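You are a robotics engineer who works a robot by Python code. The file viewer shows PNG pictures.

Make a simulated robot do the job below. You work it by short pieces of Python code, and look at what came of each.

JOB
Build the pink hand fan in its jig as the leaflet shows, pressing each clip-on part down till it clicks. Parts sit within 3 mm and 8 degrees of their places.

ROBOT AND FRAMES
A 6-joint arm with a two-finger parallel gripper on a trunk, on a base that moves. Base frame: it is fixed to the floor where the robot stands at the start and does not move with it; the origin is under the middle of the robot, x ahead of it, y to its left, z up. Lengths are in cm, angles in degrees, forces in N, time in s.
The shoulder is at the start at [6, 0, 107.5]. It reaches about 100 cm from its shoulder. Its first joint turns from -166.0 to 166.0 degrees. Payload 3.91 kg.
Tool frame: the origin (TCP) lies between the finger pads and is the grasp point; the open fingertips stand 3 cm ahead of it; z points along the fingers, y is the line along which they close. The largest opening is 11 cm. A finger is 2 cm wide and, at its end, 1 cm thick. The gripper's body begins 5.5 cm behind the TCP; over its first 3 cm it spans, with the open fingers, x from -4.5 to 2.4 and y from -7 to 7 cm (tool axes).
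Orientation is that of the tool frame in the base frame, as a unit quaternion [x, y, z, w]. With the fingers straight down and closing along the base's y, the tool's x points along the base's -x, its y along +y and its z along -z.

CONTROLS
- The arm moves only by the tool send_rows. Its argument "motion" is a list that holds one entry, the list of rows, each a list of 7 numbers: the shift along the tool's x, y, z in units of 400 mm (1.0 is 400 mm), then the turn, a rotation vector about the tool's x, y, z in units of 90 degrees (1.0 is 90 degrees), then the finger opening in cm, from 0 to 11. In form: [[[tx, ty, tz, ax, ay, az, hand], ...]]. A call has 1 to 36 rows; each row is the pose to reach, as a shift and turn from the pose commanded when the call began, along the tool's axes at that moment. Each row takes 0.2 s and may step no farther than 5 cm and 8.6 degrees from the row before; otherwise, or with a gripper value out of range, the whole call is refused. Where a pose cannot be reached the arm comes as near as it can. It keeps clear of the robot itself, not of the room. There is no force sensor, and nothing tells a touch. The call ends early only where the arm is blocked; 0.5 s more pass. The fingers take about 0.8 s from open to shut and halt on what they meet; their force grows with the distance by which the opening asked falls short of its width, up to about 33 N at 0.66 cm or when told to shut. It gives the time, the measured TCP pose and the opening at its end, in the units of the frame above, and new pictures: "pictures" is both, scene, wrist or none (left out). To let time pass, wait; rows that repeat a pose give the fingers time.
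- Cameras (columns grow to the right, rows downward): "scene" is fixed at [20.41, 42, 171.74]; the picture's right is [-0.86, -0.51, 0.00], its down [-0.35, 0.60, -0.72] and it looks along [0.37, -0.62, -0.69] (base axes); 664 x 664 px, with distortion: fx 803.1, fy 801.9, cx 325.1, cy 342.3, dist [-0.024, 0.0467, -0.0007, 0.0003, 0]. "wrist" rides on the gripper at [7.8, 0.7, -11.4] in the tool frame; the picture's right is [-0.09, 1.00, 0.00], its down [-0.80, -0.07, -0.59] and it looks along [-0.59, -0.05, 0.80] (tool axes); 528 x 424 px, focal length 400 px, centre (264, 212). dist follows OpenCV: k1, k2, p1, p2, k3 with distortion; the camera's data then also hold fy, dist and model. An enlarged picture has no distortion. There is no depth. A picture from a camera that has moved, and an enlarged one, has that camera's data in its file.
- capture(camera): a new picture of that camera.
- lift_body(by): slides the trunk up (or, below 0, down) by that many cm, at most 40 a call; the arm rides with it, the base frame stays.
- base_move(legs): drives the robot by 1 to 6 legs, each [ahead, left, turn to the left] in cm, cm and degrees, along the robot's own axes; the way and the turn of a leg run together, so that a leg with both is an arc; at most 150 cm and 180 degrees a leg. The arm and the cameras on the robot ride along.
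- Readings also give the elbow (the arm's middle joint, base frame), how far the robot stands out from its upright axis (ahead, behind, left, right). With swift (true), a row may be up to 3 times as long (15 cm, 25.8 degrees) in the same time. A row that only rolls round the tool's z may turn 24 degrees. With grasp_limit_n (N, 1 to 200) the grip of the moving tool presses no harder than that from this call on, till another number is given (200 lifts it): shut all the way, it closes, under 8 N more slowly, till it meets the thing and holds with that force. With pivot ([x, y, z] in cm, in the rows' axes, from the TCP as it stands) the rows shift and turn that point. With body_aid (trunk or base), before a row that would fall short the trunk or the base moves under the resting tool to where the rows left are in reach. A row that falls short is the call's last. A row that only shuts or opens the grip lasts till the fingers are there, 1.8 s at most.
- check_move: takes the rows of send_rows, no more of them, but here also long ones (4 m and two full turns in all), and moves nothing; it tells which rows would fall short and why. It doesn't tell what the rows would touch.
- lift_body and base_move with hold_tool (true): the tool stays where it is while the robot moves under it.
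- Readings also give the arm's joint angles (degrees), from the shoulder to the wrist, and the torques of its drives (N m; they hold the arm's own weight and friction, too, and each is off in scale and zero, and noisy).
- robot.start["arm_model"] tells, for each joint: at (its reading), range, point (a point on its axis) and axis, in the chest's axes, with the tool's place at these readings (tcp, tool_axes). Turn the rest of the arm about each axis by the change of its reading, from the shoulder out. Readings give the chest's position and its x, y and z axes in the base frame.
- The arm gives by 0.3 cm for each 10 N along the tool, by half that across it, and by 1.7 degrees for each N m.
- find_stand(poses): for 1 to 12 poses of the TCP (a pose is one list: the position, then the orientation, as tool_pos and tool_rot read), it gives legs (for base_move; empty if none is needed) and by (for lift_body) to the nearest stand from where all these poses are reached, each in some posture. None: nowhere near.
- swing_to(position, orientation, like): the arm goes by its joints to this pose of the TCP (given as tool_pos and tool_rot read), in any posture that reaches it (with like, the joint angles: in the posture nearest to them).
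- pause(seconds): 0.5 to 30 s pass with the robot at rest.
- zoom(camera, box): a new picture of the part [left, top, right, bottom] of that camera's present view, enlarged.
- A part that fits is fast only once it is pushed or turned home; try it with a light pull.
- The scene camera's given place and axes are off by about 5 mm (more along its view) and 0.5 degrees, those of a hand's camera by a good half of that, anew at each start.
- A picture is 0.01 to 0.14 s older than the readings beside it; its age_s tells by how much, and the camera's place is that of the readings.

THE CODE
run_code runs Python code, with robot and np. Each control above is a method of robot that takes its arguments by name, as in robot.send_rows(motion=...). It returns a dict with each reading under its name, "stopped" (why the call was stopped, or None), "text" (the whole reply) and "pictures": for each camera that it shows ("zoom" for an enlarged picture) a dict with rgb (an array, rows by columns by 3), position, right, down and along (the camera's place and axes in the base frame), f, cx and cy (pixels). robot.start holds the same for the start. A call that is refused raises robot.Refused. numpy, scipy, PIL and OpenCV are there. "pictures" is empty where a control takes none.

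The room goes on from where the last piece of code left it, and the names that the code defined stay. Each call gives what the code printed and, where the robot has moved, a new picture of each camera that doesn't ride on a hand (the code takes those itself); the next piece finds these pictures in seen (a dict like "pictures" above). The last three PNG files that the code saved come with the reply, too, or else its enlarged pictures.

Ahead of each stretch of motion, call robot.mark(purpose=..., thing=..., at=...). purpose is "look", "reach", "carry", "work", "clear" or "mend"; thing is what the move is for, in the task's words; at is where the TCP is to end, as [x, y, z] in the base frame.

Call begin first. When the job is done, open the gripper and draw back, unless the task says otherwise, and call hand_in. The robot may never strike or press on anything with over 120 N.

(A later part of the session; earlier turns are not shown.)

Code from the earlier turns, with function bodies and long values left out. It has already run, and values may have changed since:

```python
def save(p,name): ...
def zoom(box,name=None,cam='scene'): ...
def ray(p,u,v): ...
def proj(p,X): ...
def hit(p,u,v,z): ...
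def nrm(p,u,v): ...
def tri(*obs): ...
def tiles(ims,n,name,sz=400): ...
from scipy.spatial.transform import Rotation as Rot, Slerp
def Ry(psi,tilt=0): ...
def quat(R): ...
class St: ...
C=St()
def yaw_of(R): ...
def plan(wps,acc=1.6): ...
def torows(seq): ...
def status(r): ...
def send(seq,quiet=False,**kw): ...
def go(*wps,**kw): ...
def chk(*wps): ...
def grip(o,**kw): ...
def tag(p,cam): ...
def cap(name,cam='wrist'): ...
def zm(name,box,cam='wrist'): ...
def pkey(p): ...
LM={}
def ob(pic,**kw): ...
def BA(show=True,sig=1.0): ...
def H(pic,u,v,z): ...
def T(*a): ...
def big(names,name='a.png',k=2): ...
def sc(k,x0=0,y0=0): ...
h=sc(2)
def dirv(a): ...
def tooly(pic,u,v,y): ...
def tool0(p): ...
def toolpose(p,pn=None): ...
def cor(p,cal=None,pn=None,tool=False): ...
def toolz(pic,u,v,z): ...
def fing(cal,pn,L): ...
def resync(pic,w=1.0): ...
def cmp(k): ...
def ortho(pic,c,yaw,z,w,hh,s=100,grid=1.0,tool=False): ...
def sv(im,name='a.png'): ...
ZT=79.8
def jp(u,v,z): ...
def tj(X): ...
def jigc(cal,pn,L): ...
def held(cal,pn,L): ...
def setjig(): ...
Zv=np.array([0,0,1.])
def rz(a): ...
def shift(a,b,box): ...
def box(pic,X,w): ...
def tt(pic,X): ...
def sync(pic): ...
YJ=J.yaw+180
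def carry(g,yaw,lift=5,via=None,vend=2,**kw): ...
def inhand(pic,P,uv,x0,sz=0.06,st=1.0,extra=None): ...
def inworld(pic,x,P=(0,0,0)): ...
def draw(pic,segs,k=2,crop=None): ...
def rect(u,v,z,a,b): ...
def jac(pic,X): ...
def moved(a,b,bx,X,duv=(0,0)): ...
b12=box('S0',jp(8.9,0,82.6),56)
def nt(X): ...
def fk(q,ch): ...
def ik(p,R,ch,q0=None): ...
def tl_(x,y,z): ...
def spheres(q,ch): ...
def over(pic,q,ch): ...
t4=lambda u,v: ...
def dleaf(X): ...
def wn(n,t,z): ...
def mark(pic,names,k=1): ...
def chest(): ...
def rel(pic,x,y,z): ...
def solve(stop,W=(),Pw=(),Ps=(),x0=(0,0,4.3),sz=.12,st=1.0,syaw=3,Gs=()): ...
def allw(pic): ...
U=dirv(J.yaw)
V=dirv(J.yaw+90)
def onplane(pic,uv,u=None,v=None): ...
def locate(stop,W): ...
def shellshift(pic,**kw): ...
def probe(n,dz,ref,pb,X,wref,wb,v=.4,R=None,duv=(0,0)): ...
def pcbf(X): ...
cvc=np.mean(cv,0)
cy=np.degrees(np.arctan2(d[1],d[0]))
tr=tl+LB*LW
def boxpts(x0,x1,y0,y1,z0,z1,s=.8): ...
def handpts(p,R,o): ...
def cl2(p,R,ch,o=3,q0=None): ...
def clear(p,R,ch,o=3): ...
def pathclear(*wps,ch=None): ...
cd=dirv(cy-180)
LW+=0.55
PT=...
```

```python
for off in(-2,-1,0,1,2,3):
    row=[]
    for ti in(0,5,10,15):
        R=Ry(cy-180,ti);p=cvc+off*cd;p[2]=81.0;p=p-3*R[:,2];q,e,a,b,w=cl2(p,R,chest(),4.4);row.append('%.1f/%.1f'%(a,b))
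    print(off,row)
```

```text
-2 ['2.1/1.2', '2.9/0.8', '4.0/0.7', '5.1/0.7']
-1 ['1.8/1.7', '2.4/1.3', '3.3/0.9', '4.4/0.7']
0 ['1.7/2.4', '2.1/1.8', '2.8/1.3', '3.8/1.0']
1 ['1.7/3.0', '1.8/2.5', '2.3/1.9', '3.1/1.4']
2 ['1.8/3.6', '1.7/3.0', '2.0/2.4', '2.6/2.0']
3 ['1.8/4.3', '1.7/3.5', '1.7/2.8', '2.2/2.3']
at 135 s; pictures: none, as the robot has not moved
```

```python
Rc=Ry(cy-180)@Rot.from_euler('x',-3,degrees=True).as_matrix();print(Rc[:,2]);cl=dirv(cy-90)
tip=np.array([cvc[0],cvc[1],81.0]);pg=tip-3*Rc[:,2];print(clear(pg,Rc,chest(),4.6))
wps=[dict(p=pg-3*cl+14*Zv,R=Rc,o=5.5,r=4),dict(p=pg-4.0*Rc[:,2],v=2.5)]
pathclear(*wps)
robot.mark(purpose='reach',thing='cover',at=list(pg))
r=go(*wps);cap('w61');big(['w61'],'a.png',2);zm('w61a',[180,110,345,243]);big(['w61a'],'b.png',1);zm('s61',[340,130,540,330],'scene');big(['s61'],'c.png',1)
```

```text
[ 0.03797056  0.0360179  -0.99862953]
err 0.0 j3 45 j5 65 j6 -7 arm 3.0 hand 2.7 wall 18.9
rows 10 ikerr 0.00 arm 4.5@9 hand 2.9@9 wall 17.4 qmin [ 37.  60.  21.   0.  69. -31.] qmax [39. 67. 45.  3. 98. -7.]
t 137.6 pos [56.25, -61.97, 88.08] err [ 0.   -0.16  0.09] yaw -46.67 roterr [ 0.07 -0.11 -0.16] open 5.5 stop None 
  j [37.5, 67.2, 0.0, 43.8, 3.3, 69.2, -6.9] tq [0.46, -21.27, 0.45, -5.24, -0.75, -0.01, -0.01] trunk [12.52, -2.32, 105.29]
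at 138 s; pictures: scene, a.png, b.png, c.png
```

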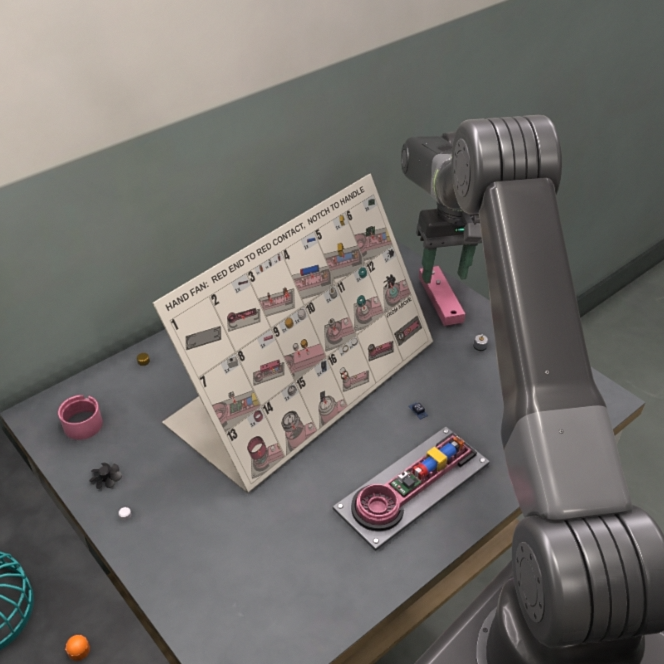

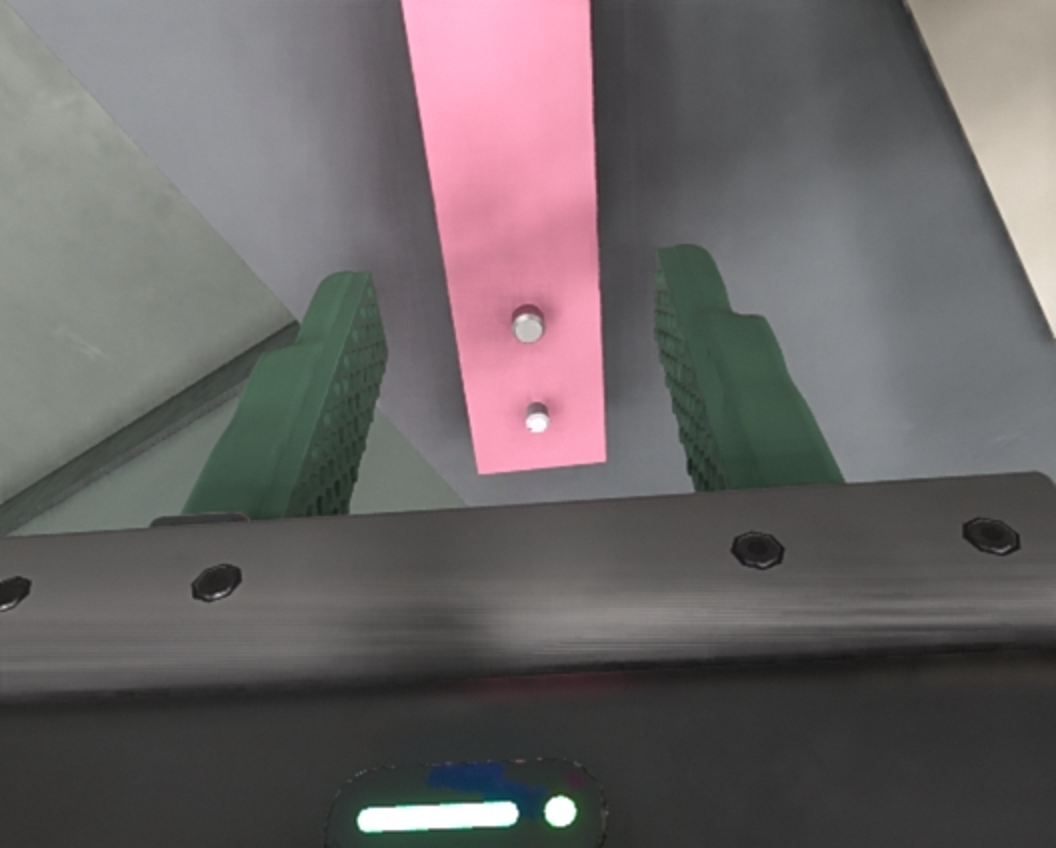

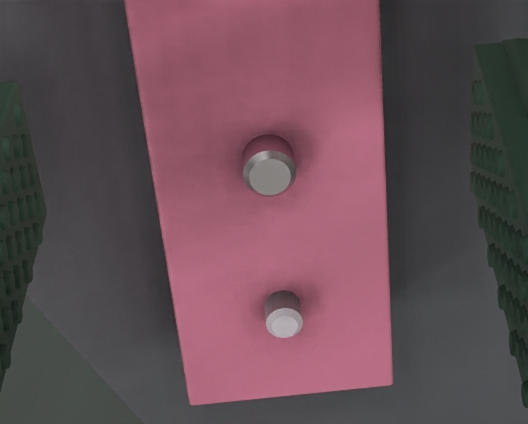

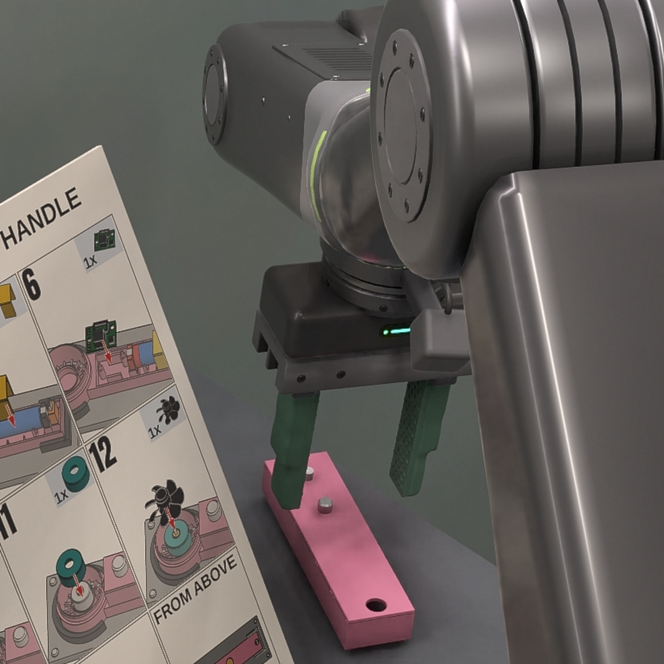

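```python
CV={k:T('w61a',a,'w60c',b,'z_cover',h(*c)) for k,(a,b,c) in dict(L=((191,405),(96,305),(639,182)),R=((393,385),(256,371),(329,232)),pw=((285,326),(212,255),(547,270)),pm=((269,177),(269,114),(633,428))).items()}
for k,(X,e) in CV.items(): print(k,X,e,tt('w61',X))
zt=(CV['L'][0][2]+CV['R'][0][2])/2
E=[H('w61',*h(*a),zt) for a in[(402,0),(590,0),(479,474),(606,462)]];m0=(E[0]+E[1])/2;m1=(E[2]+E[3])/2;cy2=np.degrees(np.arctan2(*(m1-m0)[[1,0]]));print(E,cy2)
cc=m1-6.77*dirv(cy2);print(cc,cvc)
dy=sync('w61');Rc=rz(cy2-(cy-180)+0.0)@Rc;tip=np.array([cc[0],cc[1],zt-1.15]);pg=tip-3*Rc[:,2]
go(dict(p=pg,R=Rc,o=4.8,v=1.5),quiet=True);r=grip(2.9)
cap('w62');zm('w62a',[180,110,345,243]);big(['w62','w62a'],'a.png',1)
gb=jp(2.97,0,88.3)
wps=[dict(p=C.p+6*Zv-1.5*cl,r=3),dict(p=wn(57,-36,92),yaw=0,r=8),dict(p=gb+3*Zv,yaw=YJ,r=2.5),dict(p=gb,v=2)]
pathclear(*wps)
```

```text
L [ 59.88 -67.84  82.1 ] [0.07, 0.05, 0.05] [-6.752 -1.693  5.867]
R [ 62.5  -65.4   82.07] [0.08, 0.04, 0.05] [-6.774  1.88   6.09 ]
pw [ 59.84 -65.2   82.69] [0.06, 0.06, 0.05] [-4.803  0.118  5.374]
pm [ 57.91 -63.15  82.71] [0.07, 0.06, 0.06] [-1.988  0.121  5.355]
[array([ 51.64, -59.21,  82.08]), array([ 54.52, -56.96,  82.08]), array([ 59.9 , -67.93,  82.08]), array([ 62.54, -65.48,  82.08])] -46.64048082164159
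[ 56.57189404 -61.78280425  82.08      ] [ 56.5125 -61.56    82.15  ]
t 139.8 pos [56.57, -61.89, 83.88] err [ 0.11  0.   -0.05] yaw -46.67 roterr [ 0.12 -0.   -0.03] open 3.54 stop None 
  j [37.3, 70.5, 0.0, 44.0, 3.3, 65.8, -6.9] tq [0.37, -21.3, 0.29, -5.28, -0.64, -0.05, -0.05] trunk [12.52, -2.32, 105.29]
rows 20 ikerr 0.00 arm 3.6@0 hand 3.1@0 wall 18.9 qmin [  15.   31.   44.   -0.   26. -100.] qmax [ 41.  70. 119.   3.  69.  -7.]
at 140 s; pictures: scene, a.png
```

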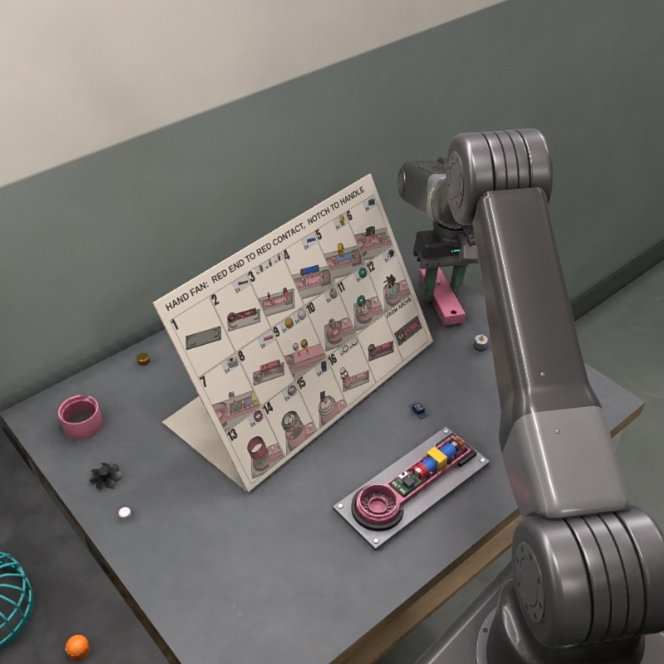

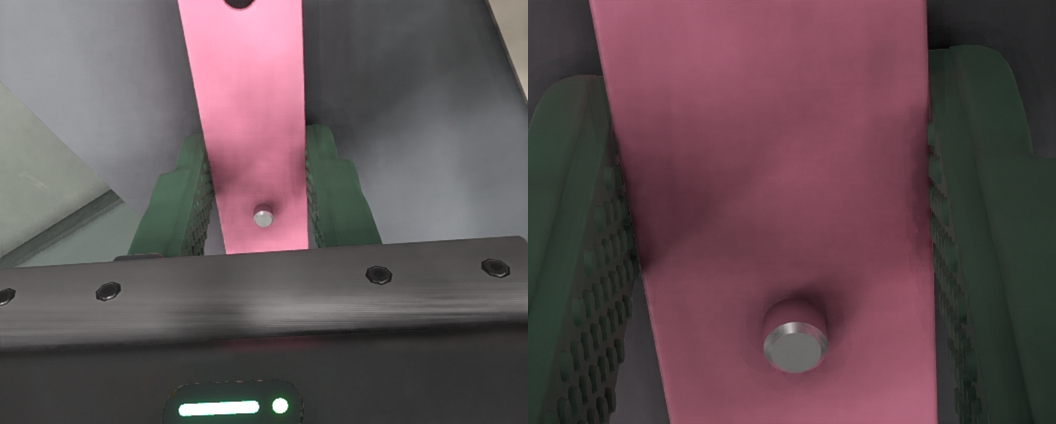

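```python
gb=jp(2.99,0,88.45)
wps=[dict(p=C.p+6*Zv-1.5*cl,r=3),dict(p=wn(57,-36,92),yaw=0,r=8),dict(p=gb+3*Zv,yaw=YJ,r=2.5),dict(p=gb,v=2)]
robot.mark(purpose='carry',thing='cover',at=list(jp(2.99,0,85.7)))
r=go(*wps);cap('w63');bs=box('S0',jp(3,0,84),120);zm('s63',bs,'scene');big(['w63'],'a.png',2);big(['s63'],'b.png',2)
```

```text
t 144.1 pos [42.47, -25.28, 88.49] err [0.05 0.1  0.04] yaw 69.89 roterr [ 0.23 -0.12  0.11] open 3.57 stop None 
  j [15.5, 34.8, 0.0, 118.9, 0.6, 26.4, -100.8] tq [0.62, -11.13, 0.16, -1.61, -0.29, -0.02, -0.15] trunk [12.5, -2.17, 105.35]
at 144 s; pictures: scene, a.png, b.png
```

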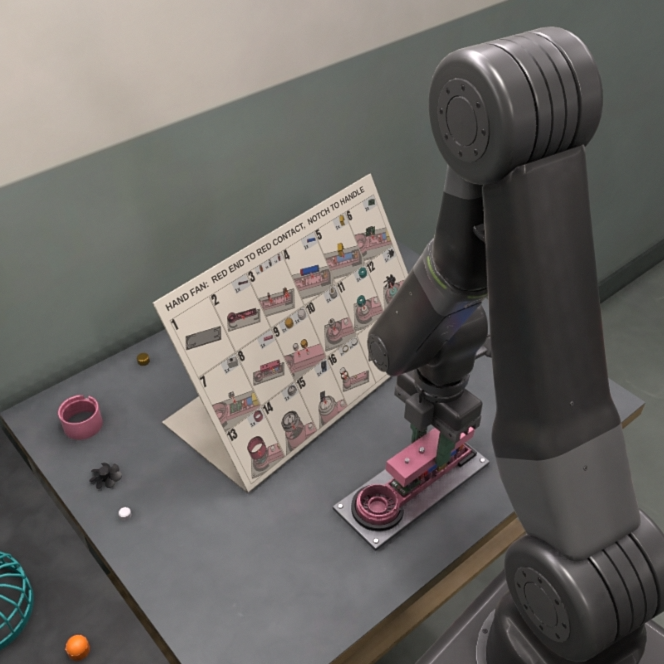

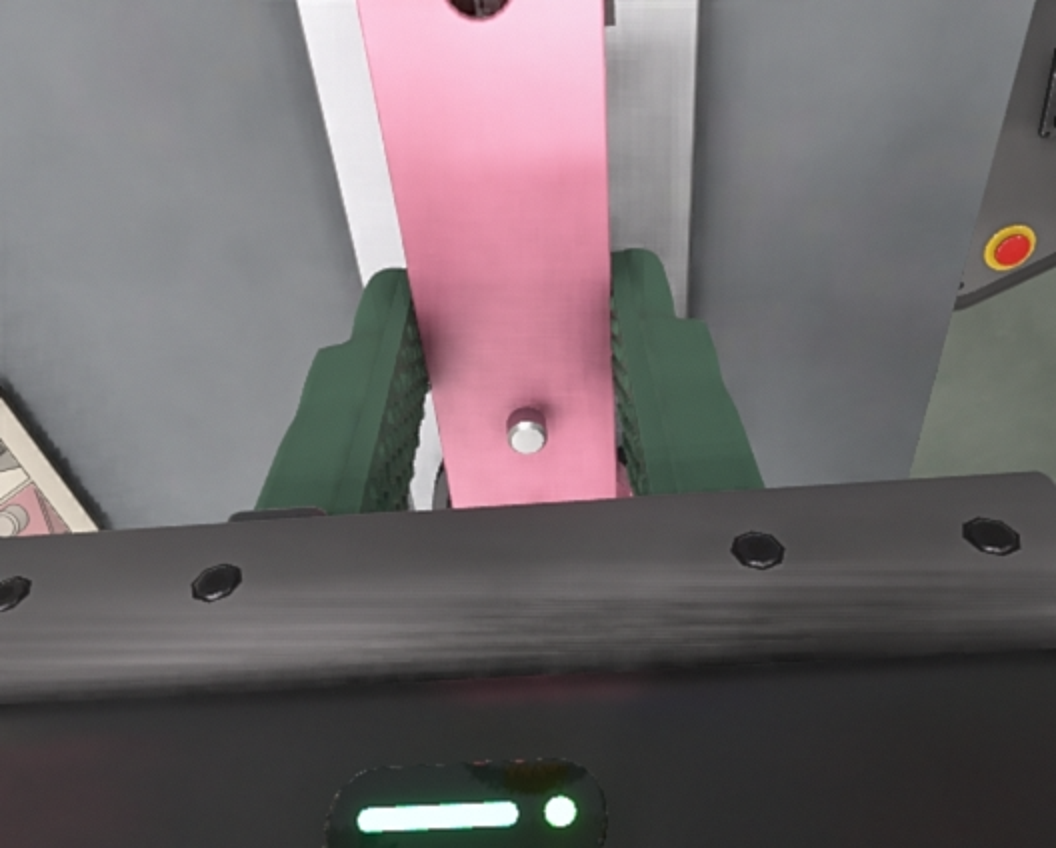

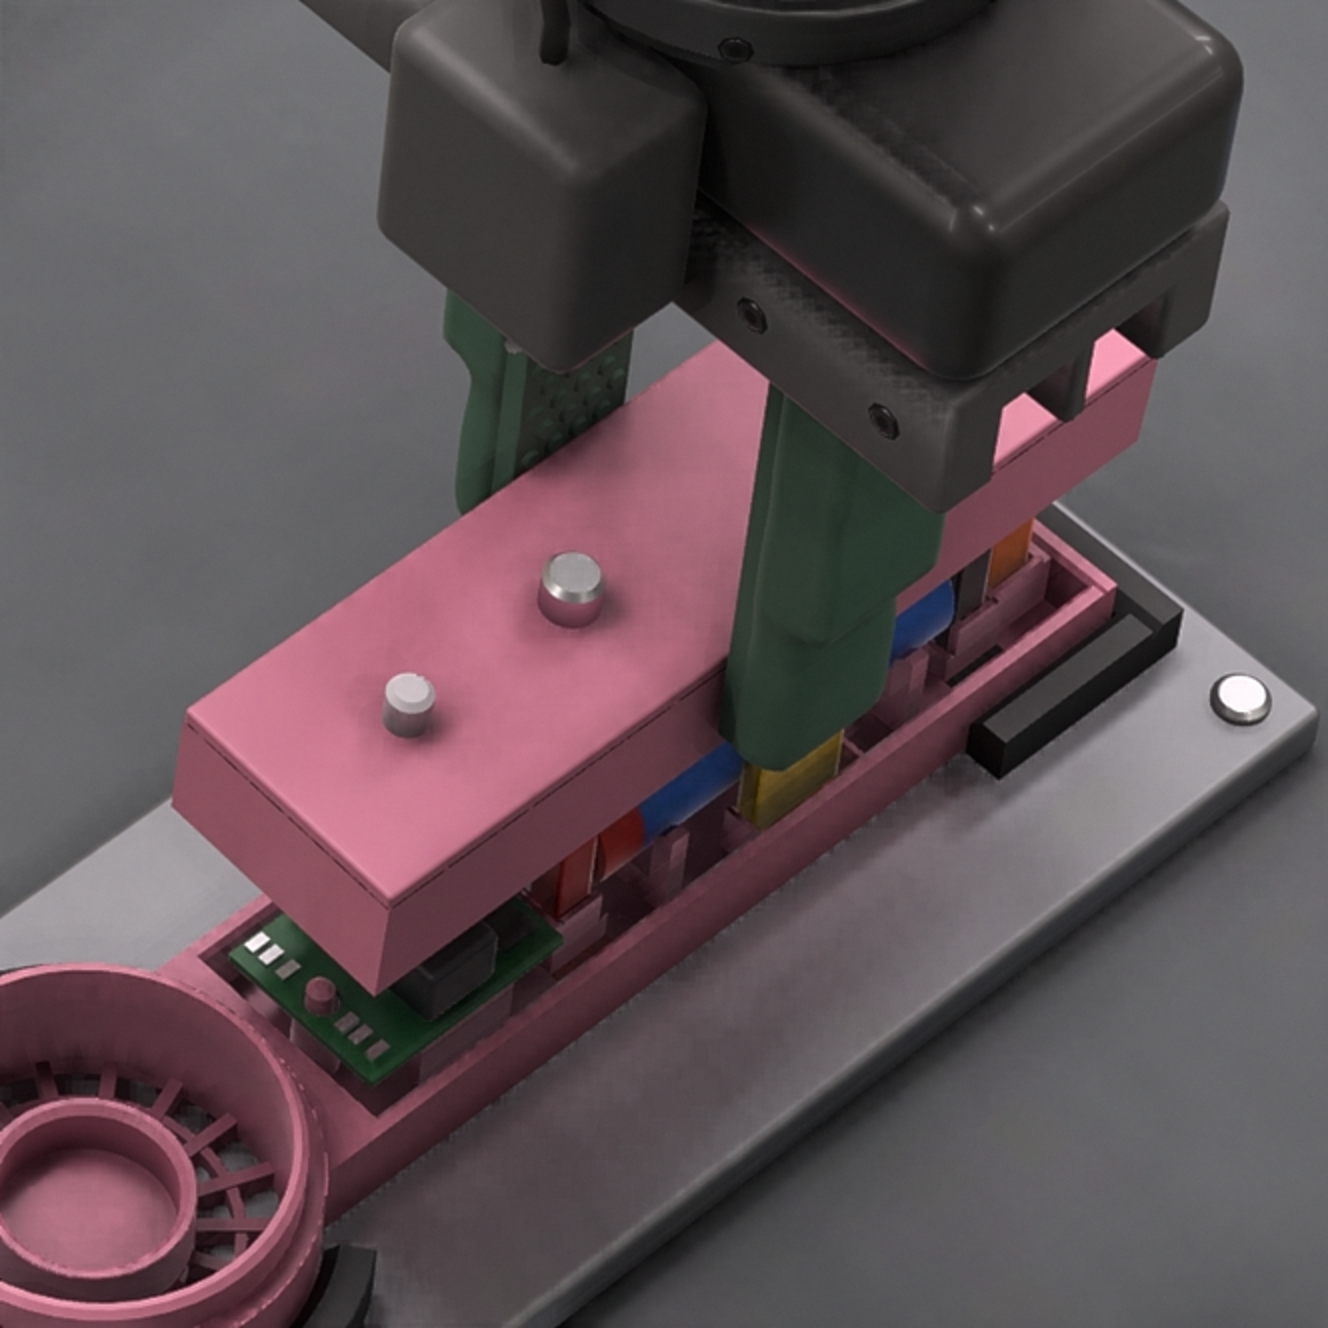

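```python
ds=shellshift('s63',Jsp1=h(319,983),Jc1=h(198,958),Jc2=h(378,1115),JeR=h(1117,588))
zm('w63a',[140,0,360,177])
e=[tj(H('w63',*h(*a),80.62)) for a in[(297,0),(358,270),(698,0),(688,310)]];print('plate edges',e,'bracket',tj(H('w63',*h(615,25),81.44)),tj(LM['JaR']))
W=[('w63',LM['JaR'],h(615,25))]+[('w63',jp(a[0],np.sign(a[1])*4.3,80.62),h(*uv)) for a,uv in zip(e,[(297,0),(358,270),(698,0),(688,310)])]
Pw=[('w63',(-1.98,0,-2.62),h(527,438)),('w62a',(-1.98,0,-2.62),(266,355))]
Ps=[('s63',P,h(*uv)) for P,uv in[((-6.76,-1.8,-2),(186,714)),((-6.76,1.8,-2),(389,897)),((-6.76,-1.8,0),(172,805)),((-6.76,1.8,0),(376,993)),((6.76,1.8,0),(1138,440)),((-4.8,0,-2.62),(411,686)),((-1.98,0,-2.62),(573,570))]]
x=solve('w63',W,Pw[:1],Ps,x0=(0,0,3.85),st=.5,syaw=.3)
print('ends',tj(inworld('w63',x,(6.76,0,0))),tj(inworld('w63',x,(-6.76,0,0))))
print('cover edges in tool',[toolz('w63',*h(*a),x[2]-2).tolist() for a in[(357,0),(603,0),(451,505),(617,495)]],'hole',toolz('w63',*h(480,21),x[2]-2))
print('shell',[tj(H('s63',*h(*a),81.86)) for a in[(1117,588),(198,958),(378,1115),(328,1163),(158,972)]])
for z in(60,65,70,75,80): print(z,[nt(H('w63',527,v,z)).tolist() for v in(0,60,150,230)])
```

```text
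shell shift [0.054 0.025] [[0.03, -0.08], [-0.01, -0.01], [0.02, -0.13], [-0.02, -0.02]]
plate edges [array([ 7.99,  4.26, 80.62]), array([ 1.63,  4.31, 80.62]), array([ 7.25, -4.31, 80.62]), array([-0.3 , -4.35, 80.62])] bracket [ 7.07 -2.46 81.44] [ 7.02 -2.4  81.44]
pose corr [ 0.05 -0.02  0.05  0.    0.   -0.02] in hand [ 0.04 -0.02  3.65  0.57 -0.1  -0.02] 
res [-0.3, 0.6, 0.4, -0.1, 0.9, -0.2, 0.4, -0.2, -0.1, -0.3, -1.1, 0.1, -0.5, -1.1, 0.4, -0.4, 0.5, 1.4, 0.5, 0.7, 0.5, 0.4, -0.9, 0.2, 0.1, -0.0]
tool [2.920e+00 1.000e-02 8.851e+01] part [2.950e+00 3.000e-02 8.486e+01] part yaw-jig -0.05 up axis (u,v) deg [ 0.3 -0.6]
ends [9.710e+00 3.000e-02 8.482e+01] [-3.81e+00  4.00e-02  8.49e+01]
cover edges in tool [[5.834, -1.768, 1.646], [5.529, 1.807, 1.646], [-4.122, -1.818, 1.646], [-4.14, 1.824, 1.646]] hole [ 5.406 -0.014  1.646]
shell [array([ 9.75, -1.81, 81.86]), array([-3.44,  1.58, 81.86]), array([-3.37, -1.59, 81.86]), array([-4.34, -1.69, 81.86]), array([-3.97,  1.75, 81.86])]
60 [[24.7, -8.8, 60.0], [23.2, -3.4, 60.0], [20.3, 6.7, 60.0], [16.9, 18.6, 60.0]]
65 [[27.6, -9.9, 65.0], [26.2, -5.2, 65.0], [23.7, 3.7, 65.0], [20.7, 14.1, 65.0]]
70 [[30.4, -10.9, 70.0], [29.3, -6.9, 70.0], [27.1, 0.7, 70.0], [24.5, 9.6, 70.0]]
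75 [[33.3, -12.0, 75.0], [32.3, -8.7, 75.0], [30.5, -2.3, 75.0], [28.4, 5.1, 75.0]]
80 [[36.1, -13.1, 80.0], [35.4, -10.4, 80.0], [33.9, -5.4, 80.0], [32.2, 0.6, 80.0]]
at 144 s; pictures: 412_zoom.png
```

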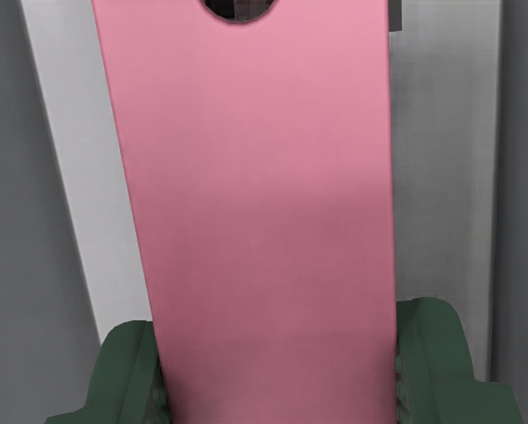

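```python
p0=C.p+0.08*U-0.03*V
robot.mark(purpose='work',thing='cover',at=list(p0-3*Zv))
r=go(dict(p=p0-0.8*Zv,v=.7,r=.3),dict(p=p0-2.6*Zv,v=.6))
bw=[140,0,360,177];zm('s64',bs,'scene');zm('w64',bw)
print(moved('s63','s64',(185,325,225,375),jp(-1.8,0,87),(.08,-.03)),shift('w63a','w64',(195,0,285,30)));big(['s64'],'a.png',2)
```

```text
t 145.4 pos [42.52, -25.37, 85.78] err [ 0.15  0.08 -0.07] yaw 69.89 roterr [0.25 0.04 0.11] open 3.57 stop None 
  j [15.7, 39.5, 0.0, 119.2, 0.7, 21.4, -101.0] tq [0.17, -11.44, 0.02, -0.49, -0.31, -0.05, 0.07] trunk [12.5, -2.17, 105.34]
dz -2.61 side -0.02 q 0.98 [-0.1   3.05  0.88]
at 145 s; pictures: scene, a.png
```

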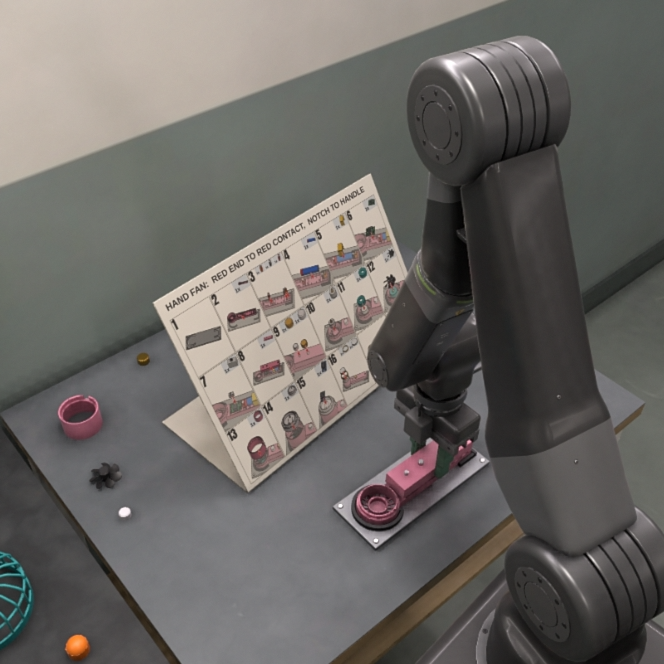

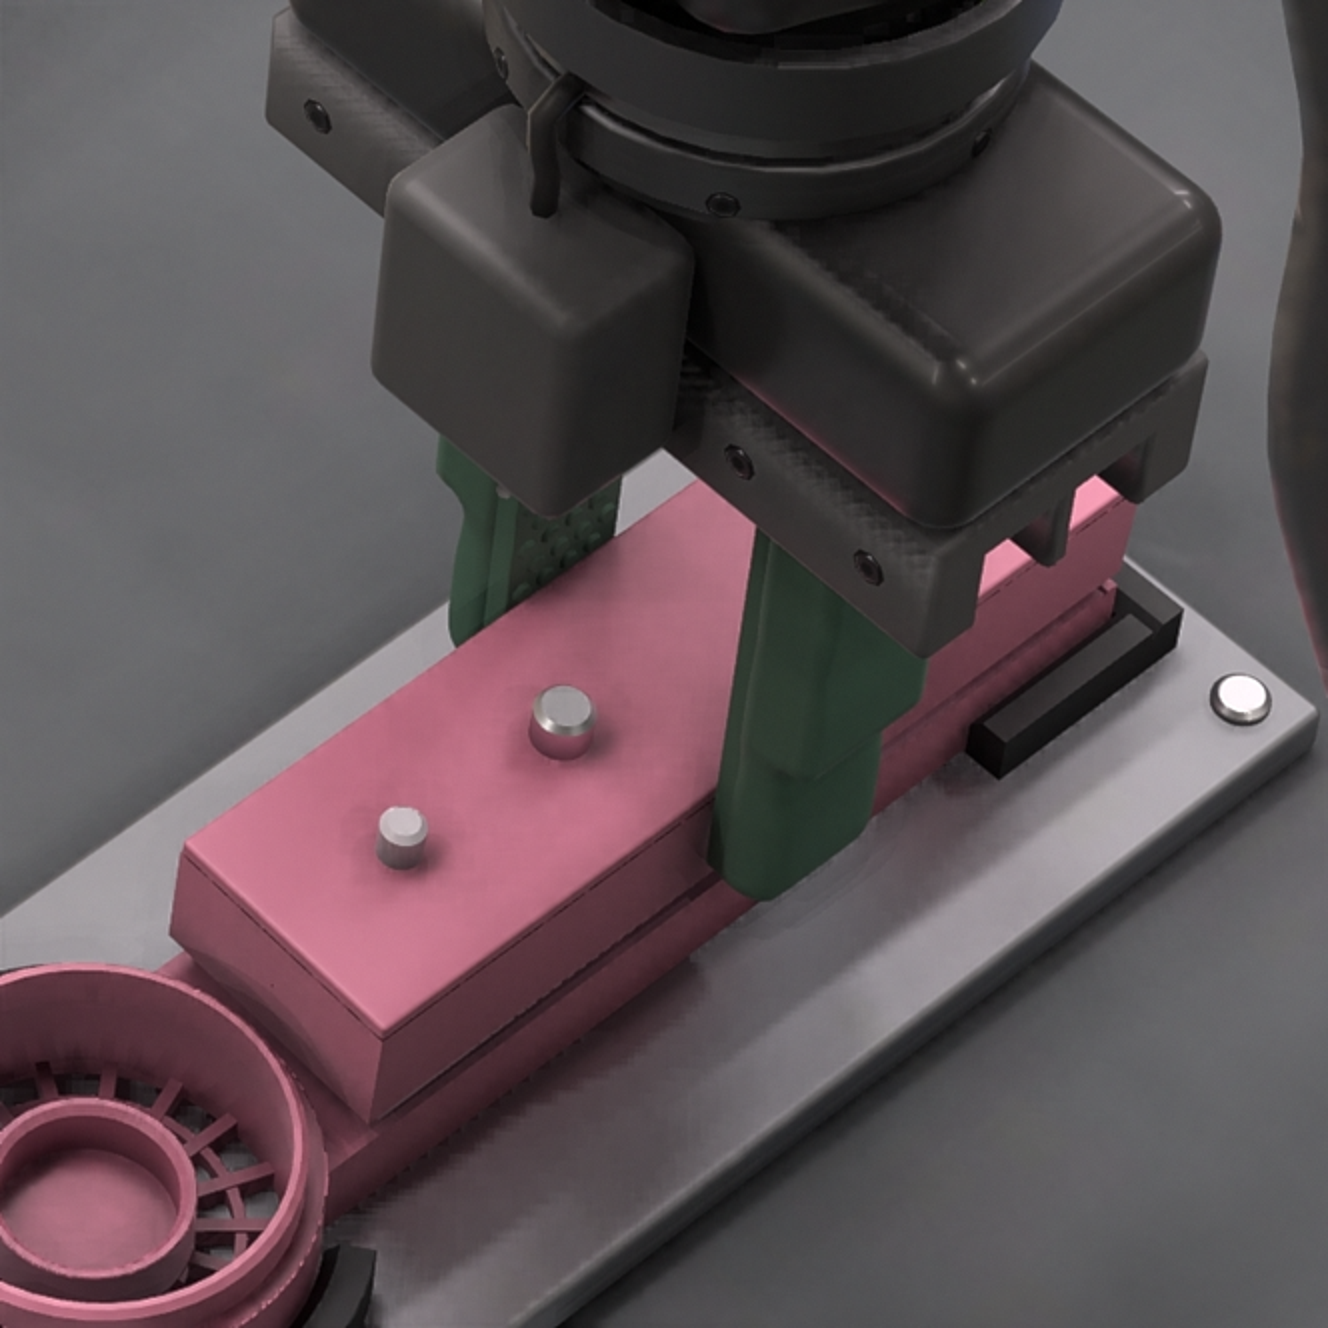

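```python
pb=(182,395,222,440);X=jp(-1.8,0,84.5);wb=(195,0,285,30)
probe('65',-3.15,'s64',pb,X,'w64',wb)
probe('66',-3.75,'s64',pb,X,'w64',wb)
probe('67',-2.75,'s66',(181,405,221,450),X,'w66',wb)
print('shell',moved('s66','s67',(5,545,105,650),jp(-6.7,0,82)))
big(['s66','s67'],'a.png',1)
```

```text
cmd -3.15 dz -0.33 side 0.05 q 0.99 in hand [-0.21  1.35  0.87] z 85.37 tq -10.0 -0.08 None
cmd -3.75 dz -0.34 side 0.11 q 0.99 in hand [-1.08  2.18  0.88] z 85.34 tq -7.11 0.81 None
cmd -2.75 dz 0.13 side -0.02 q 0.99 in hand [0.05 0.   1.  ] z 85.57 tq -11.54 -0.39 None
shell dz 0.12 side -0.00 q 0.97
at 148 s; pictures: scene, a.png
```

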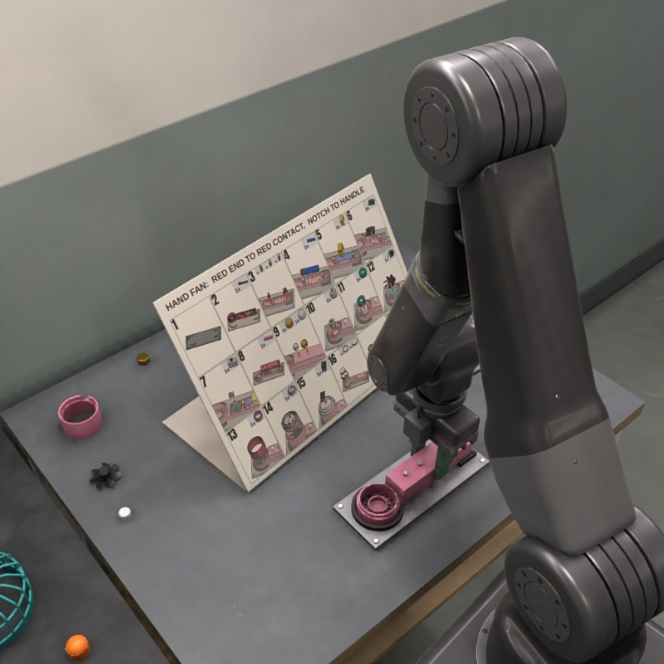

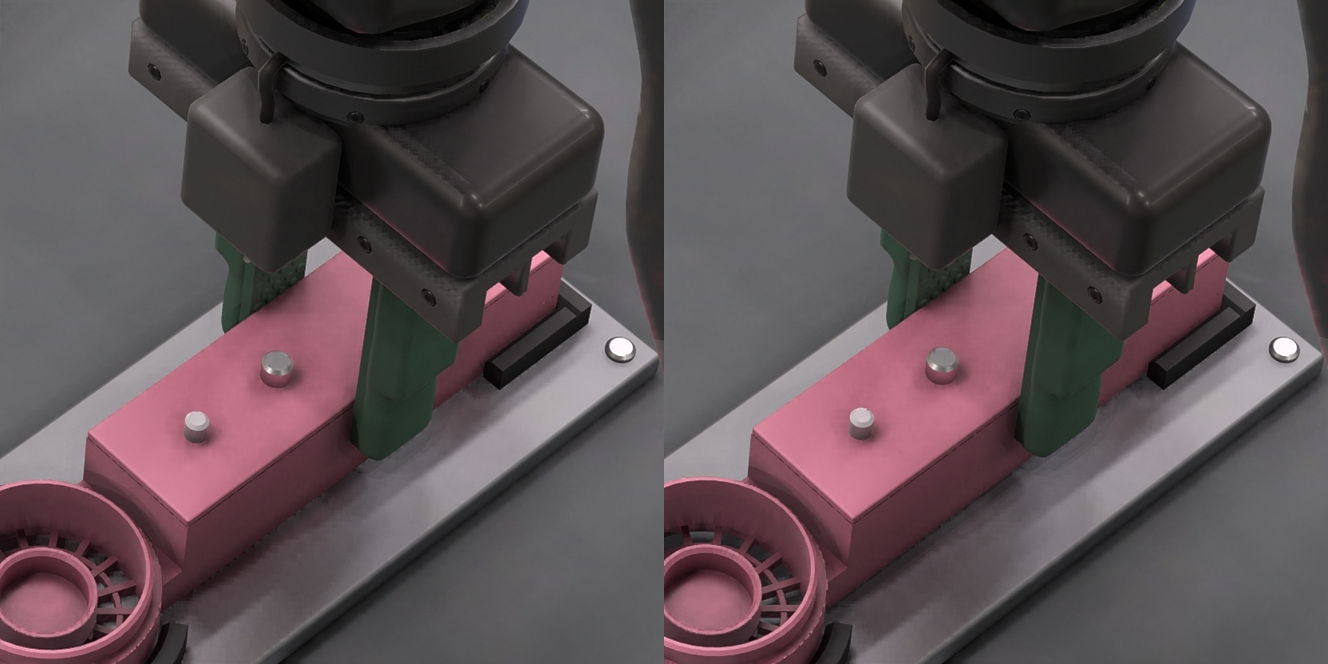

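View /workdir/leaf.png

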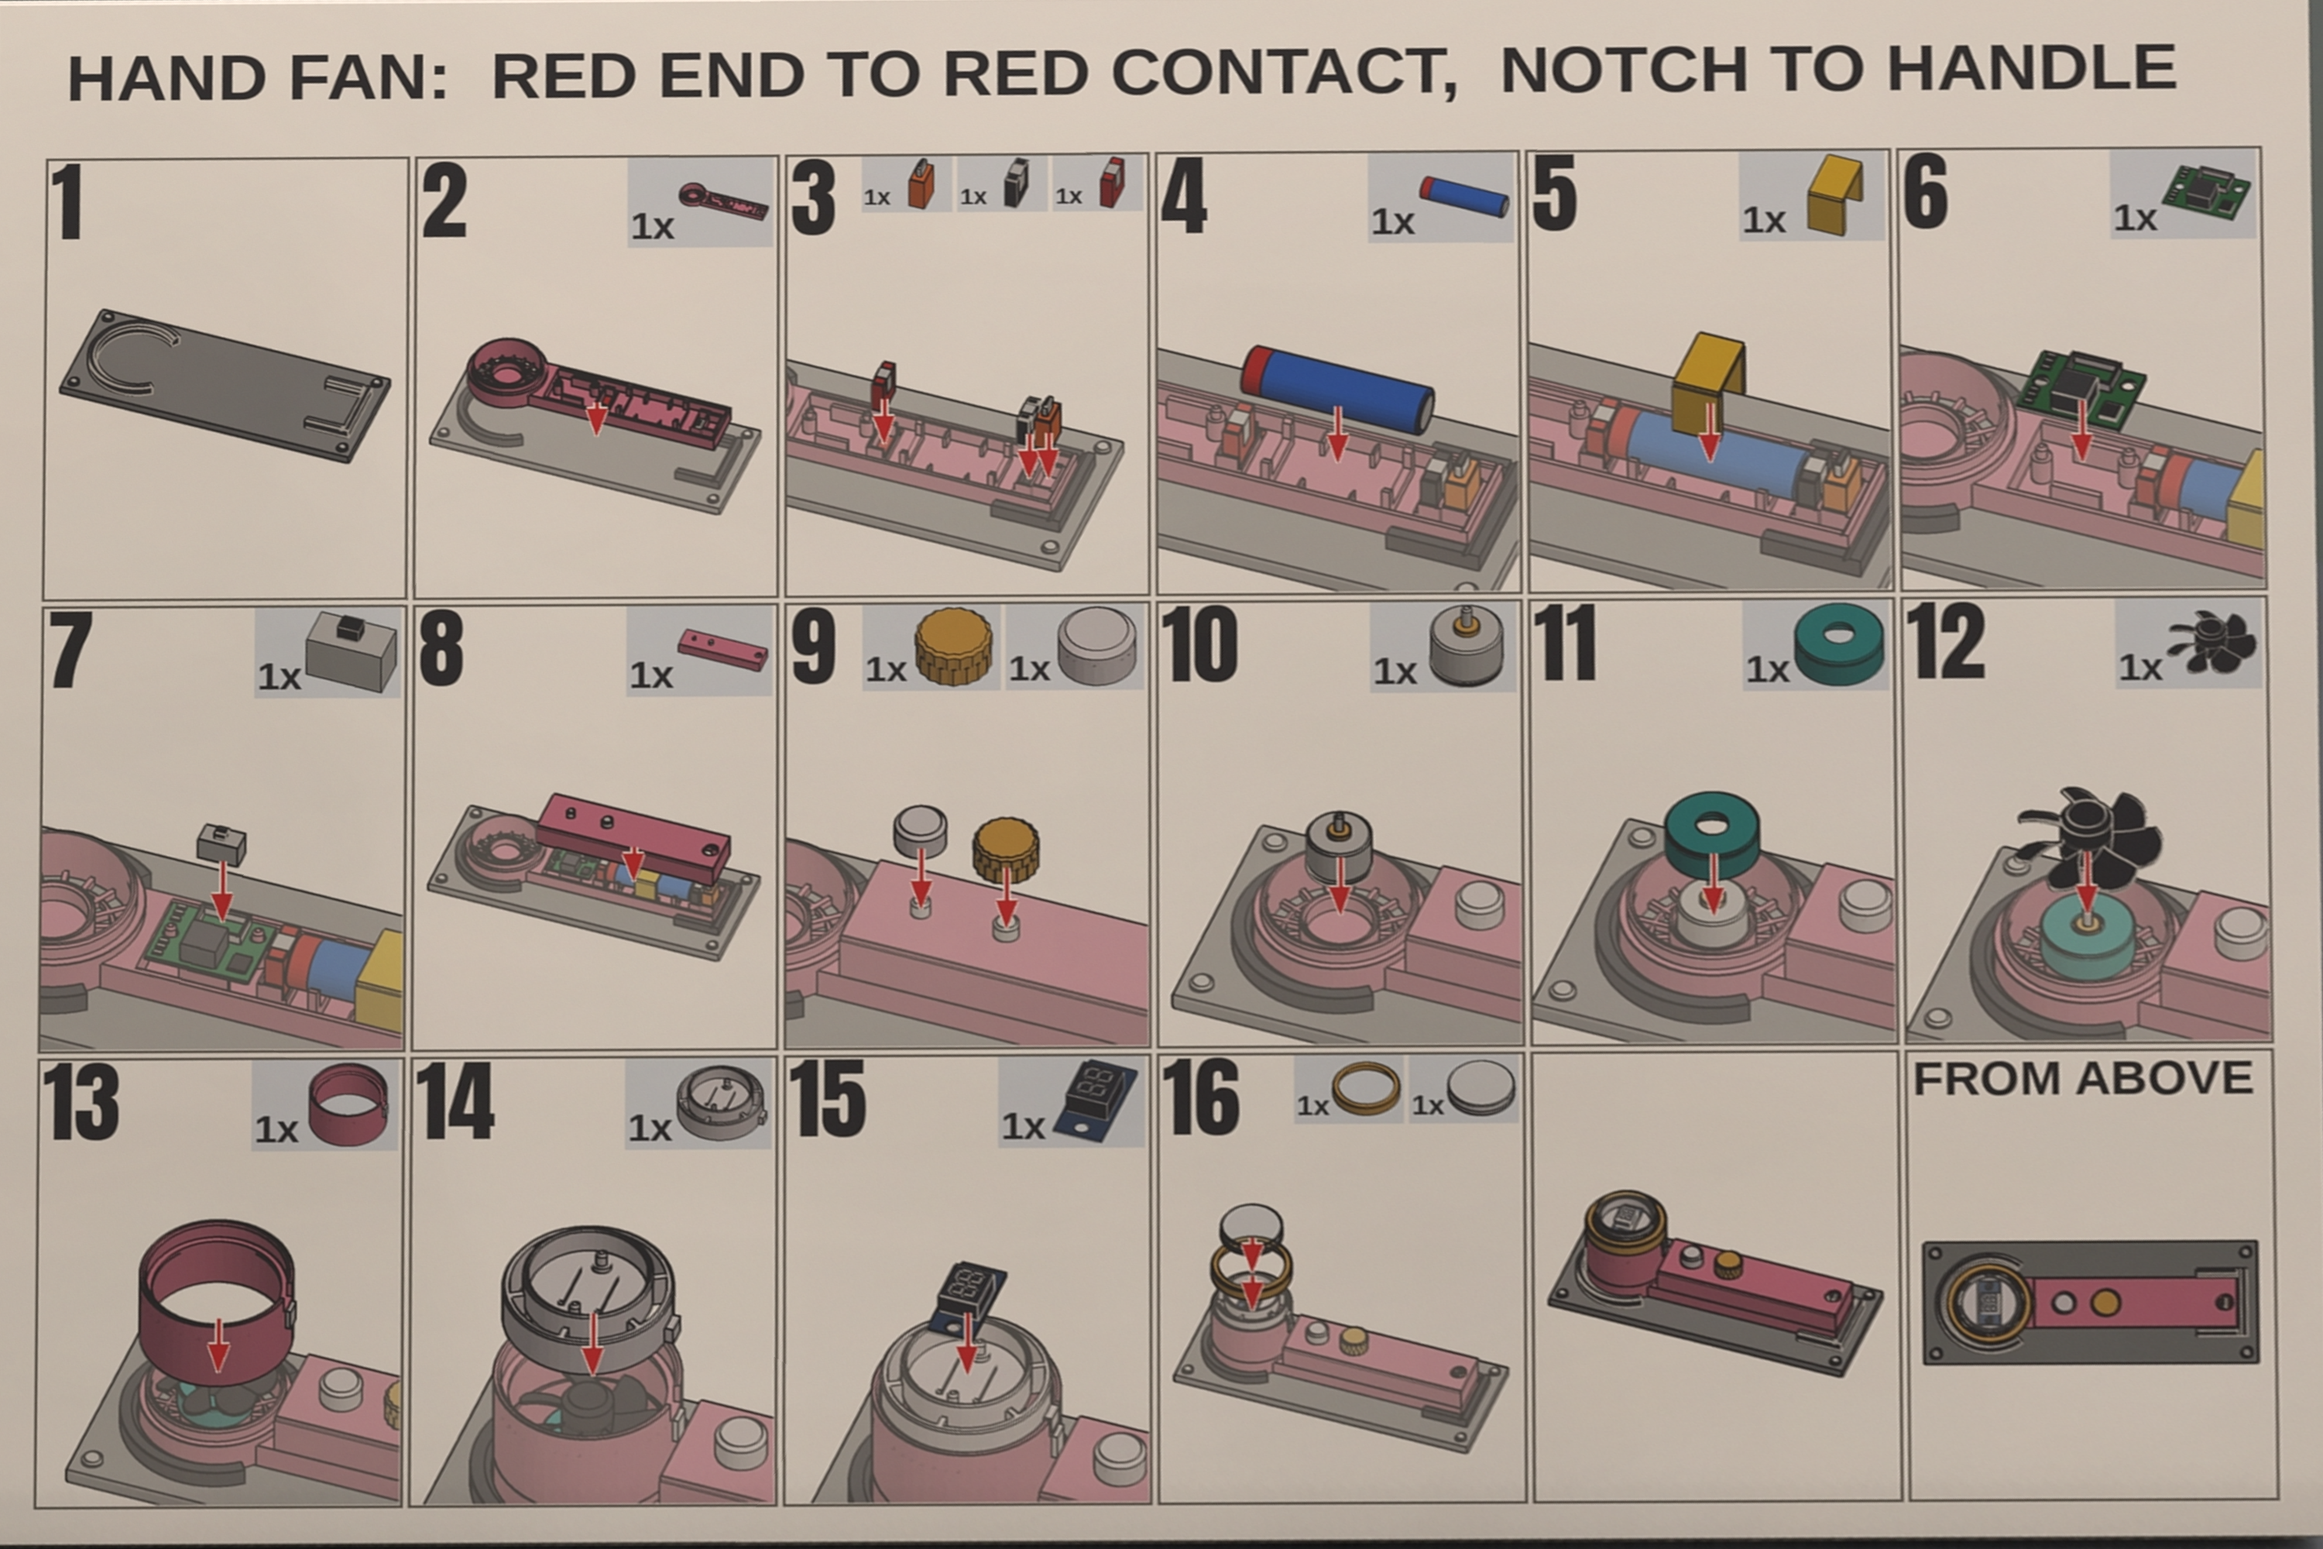

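```python
big(['w19b','z_button'],'a.png',2);big(['w18k','z_knob'],'b.png',2)
cap('S68','scene');big(['S68'],'c.png',2)
```

```text
at 148 s; pictures: c.png
```

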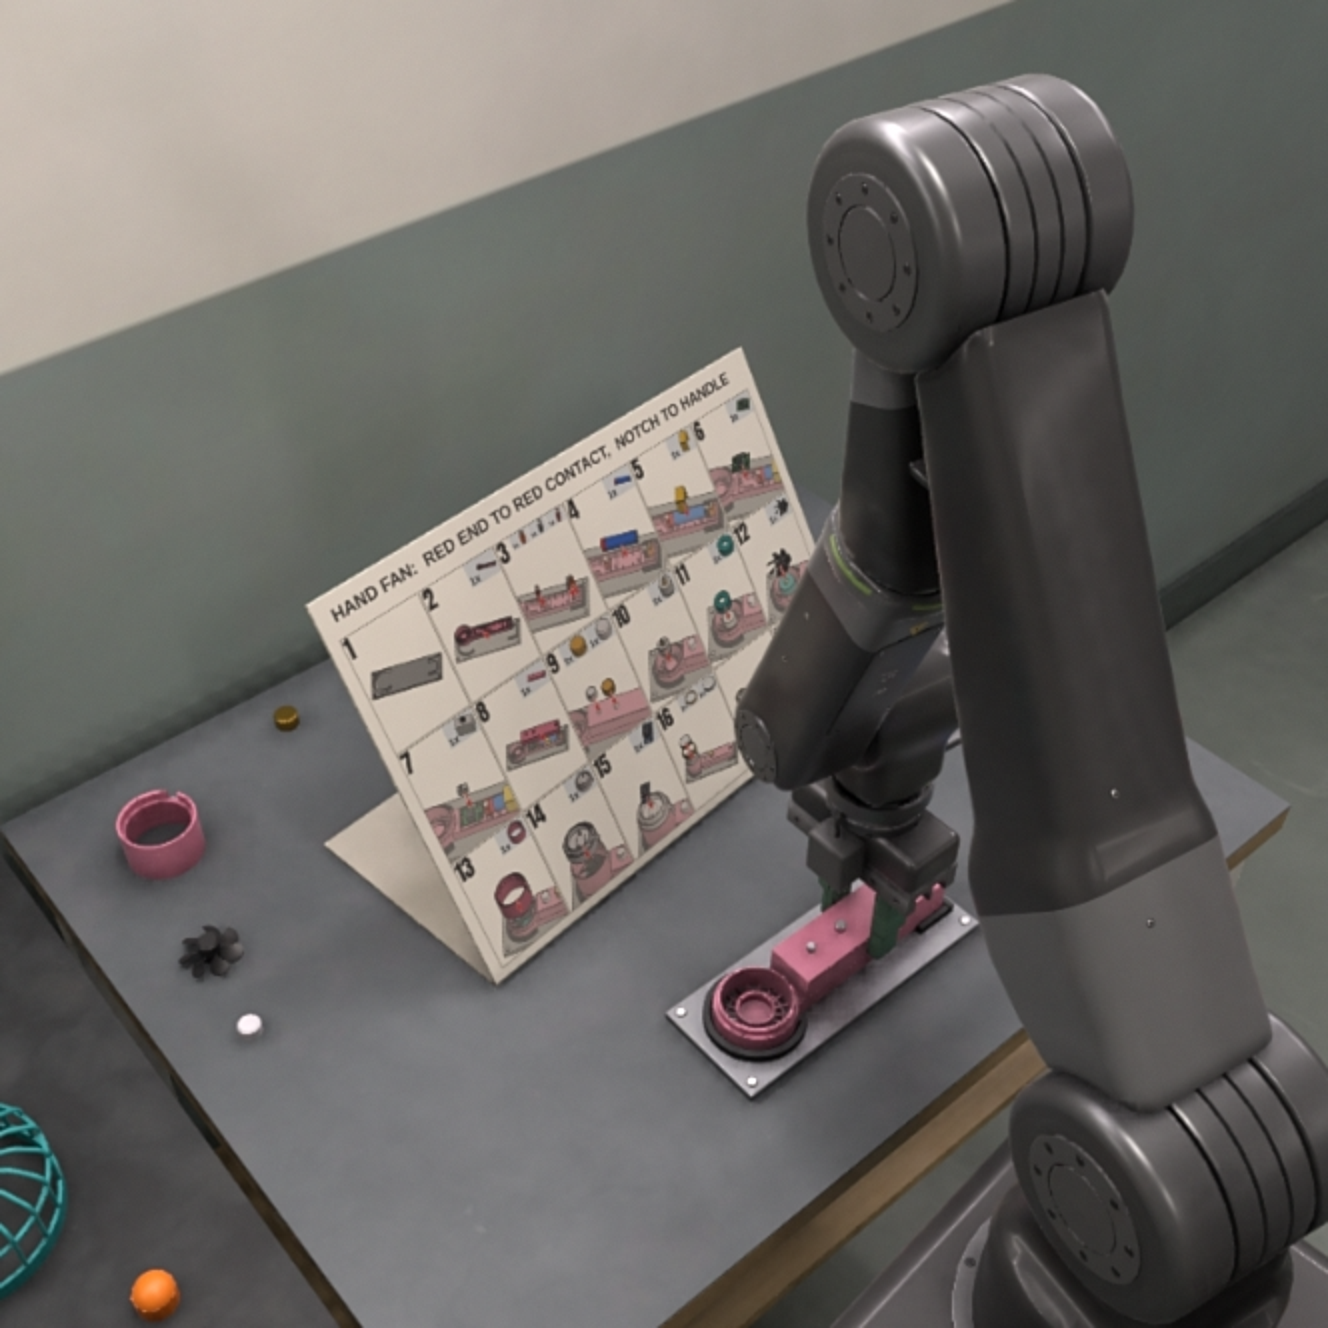

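View /workdir/a.png

```text
The path /workdir/a.png does not exist. Please provide a valid path.
```

View /workdir/b.png

```text
The path /workdir/b.png does not exist. Please provide a valid path.
```

```python
import os
print(os.getcwd(),os.listdir('.'))
big(['w19b','z_button'],'a.png',1);big(['w18k','z_knob'],'b.png',1)
print(os.listdir('.'))
```

```text
/workdir/runs/start0 ['now.json', '.link', '.new', 'a.png', '.mark', 'c.png', 'w.png', '.shown', 'printed.txt', 'pics', 'b.png']
['now.json', '.link', '.new', 'a.png', '.mark', 'c.png', 'w.png', '.shown', 'printed.txt', 'pics', 'b.png']
at 148 s; pictures: a.png, b.png
```

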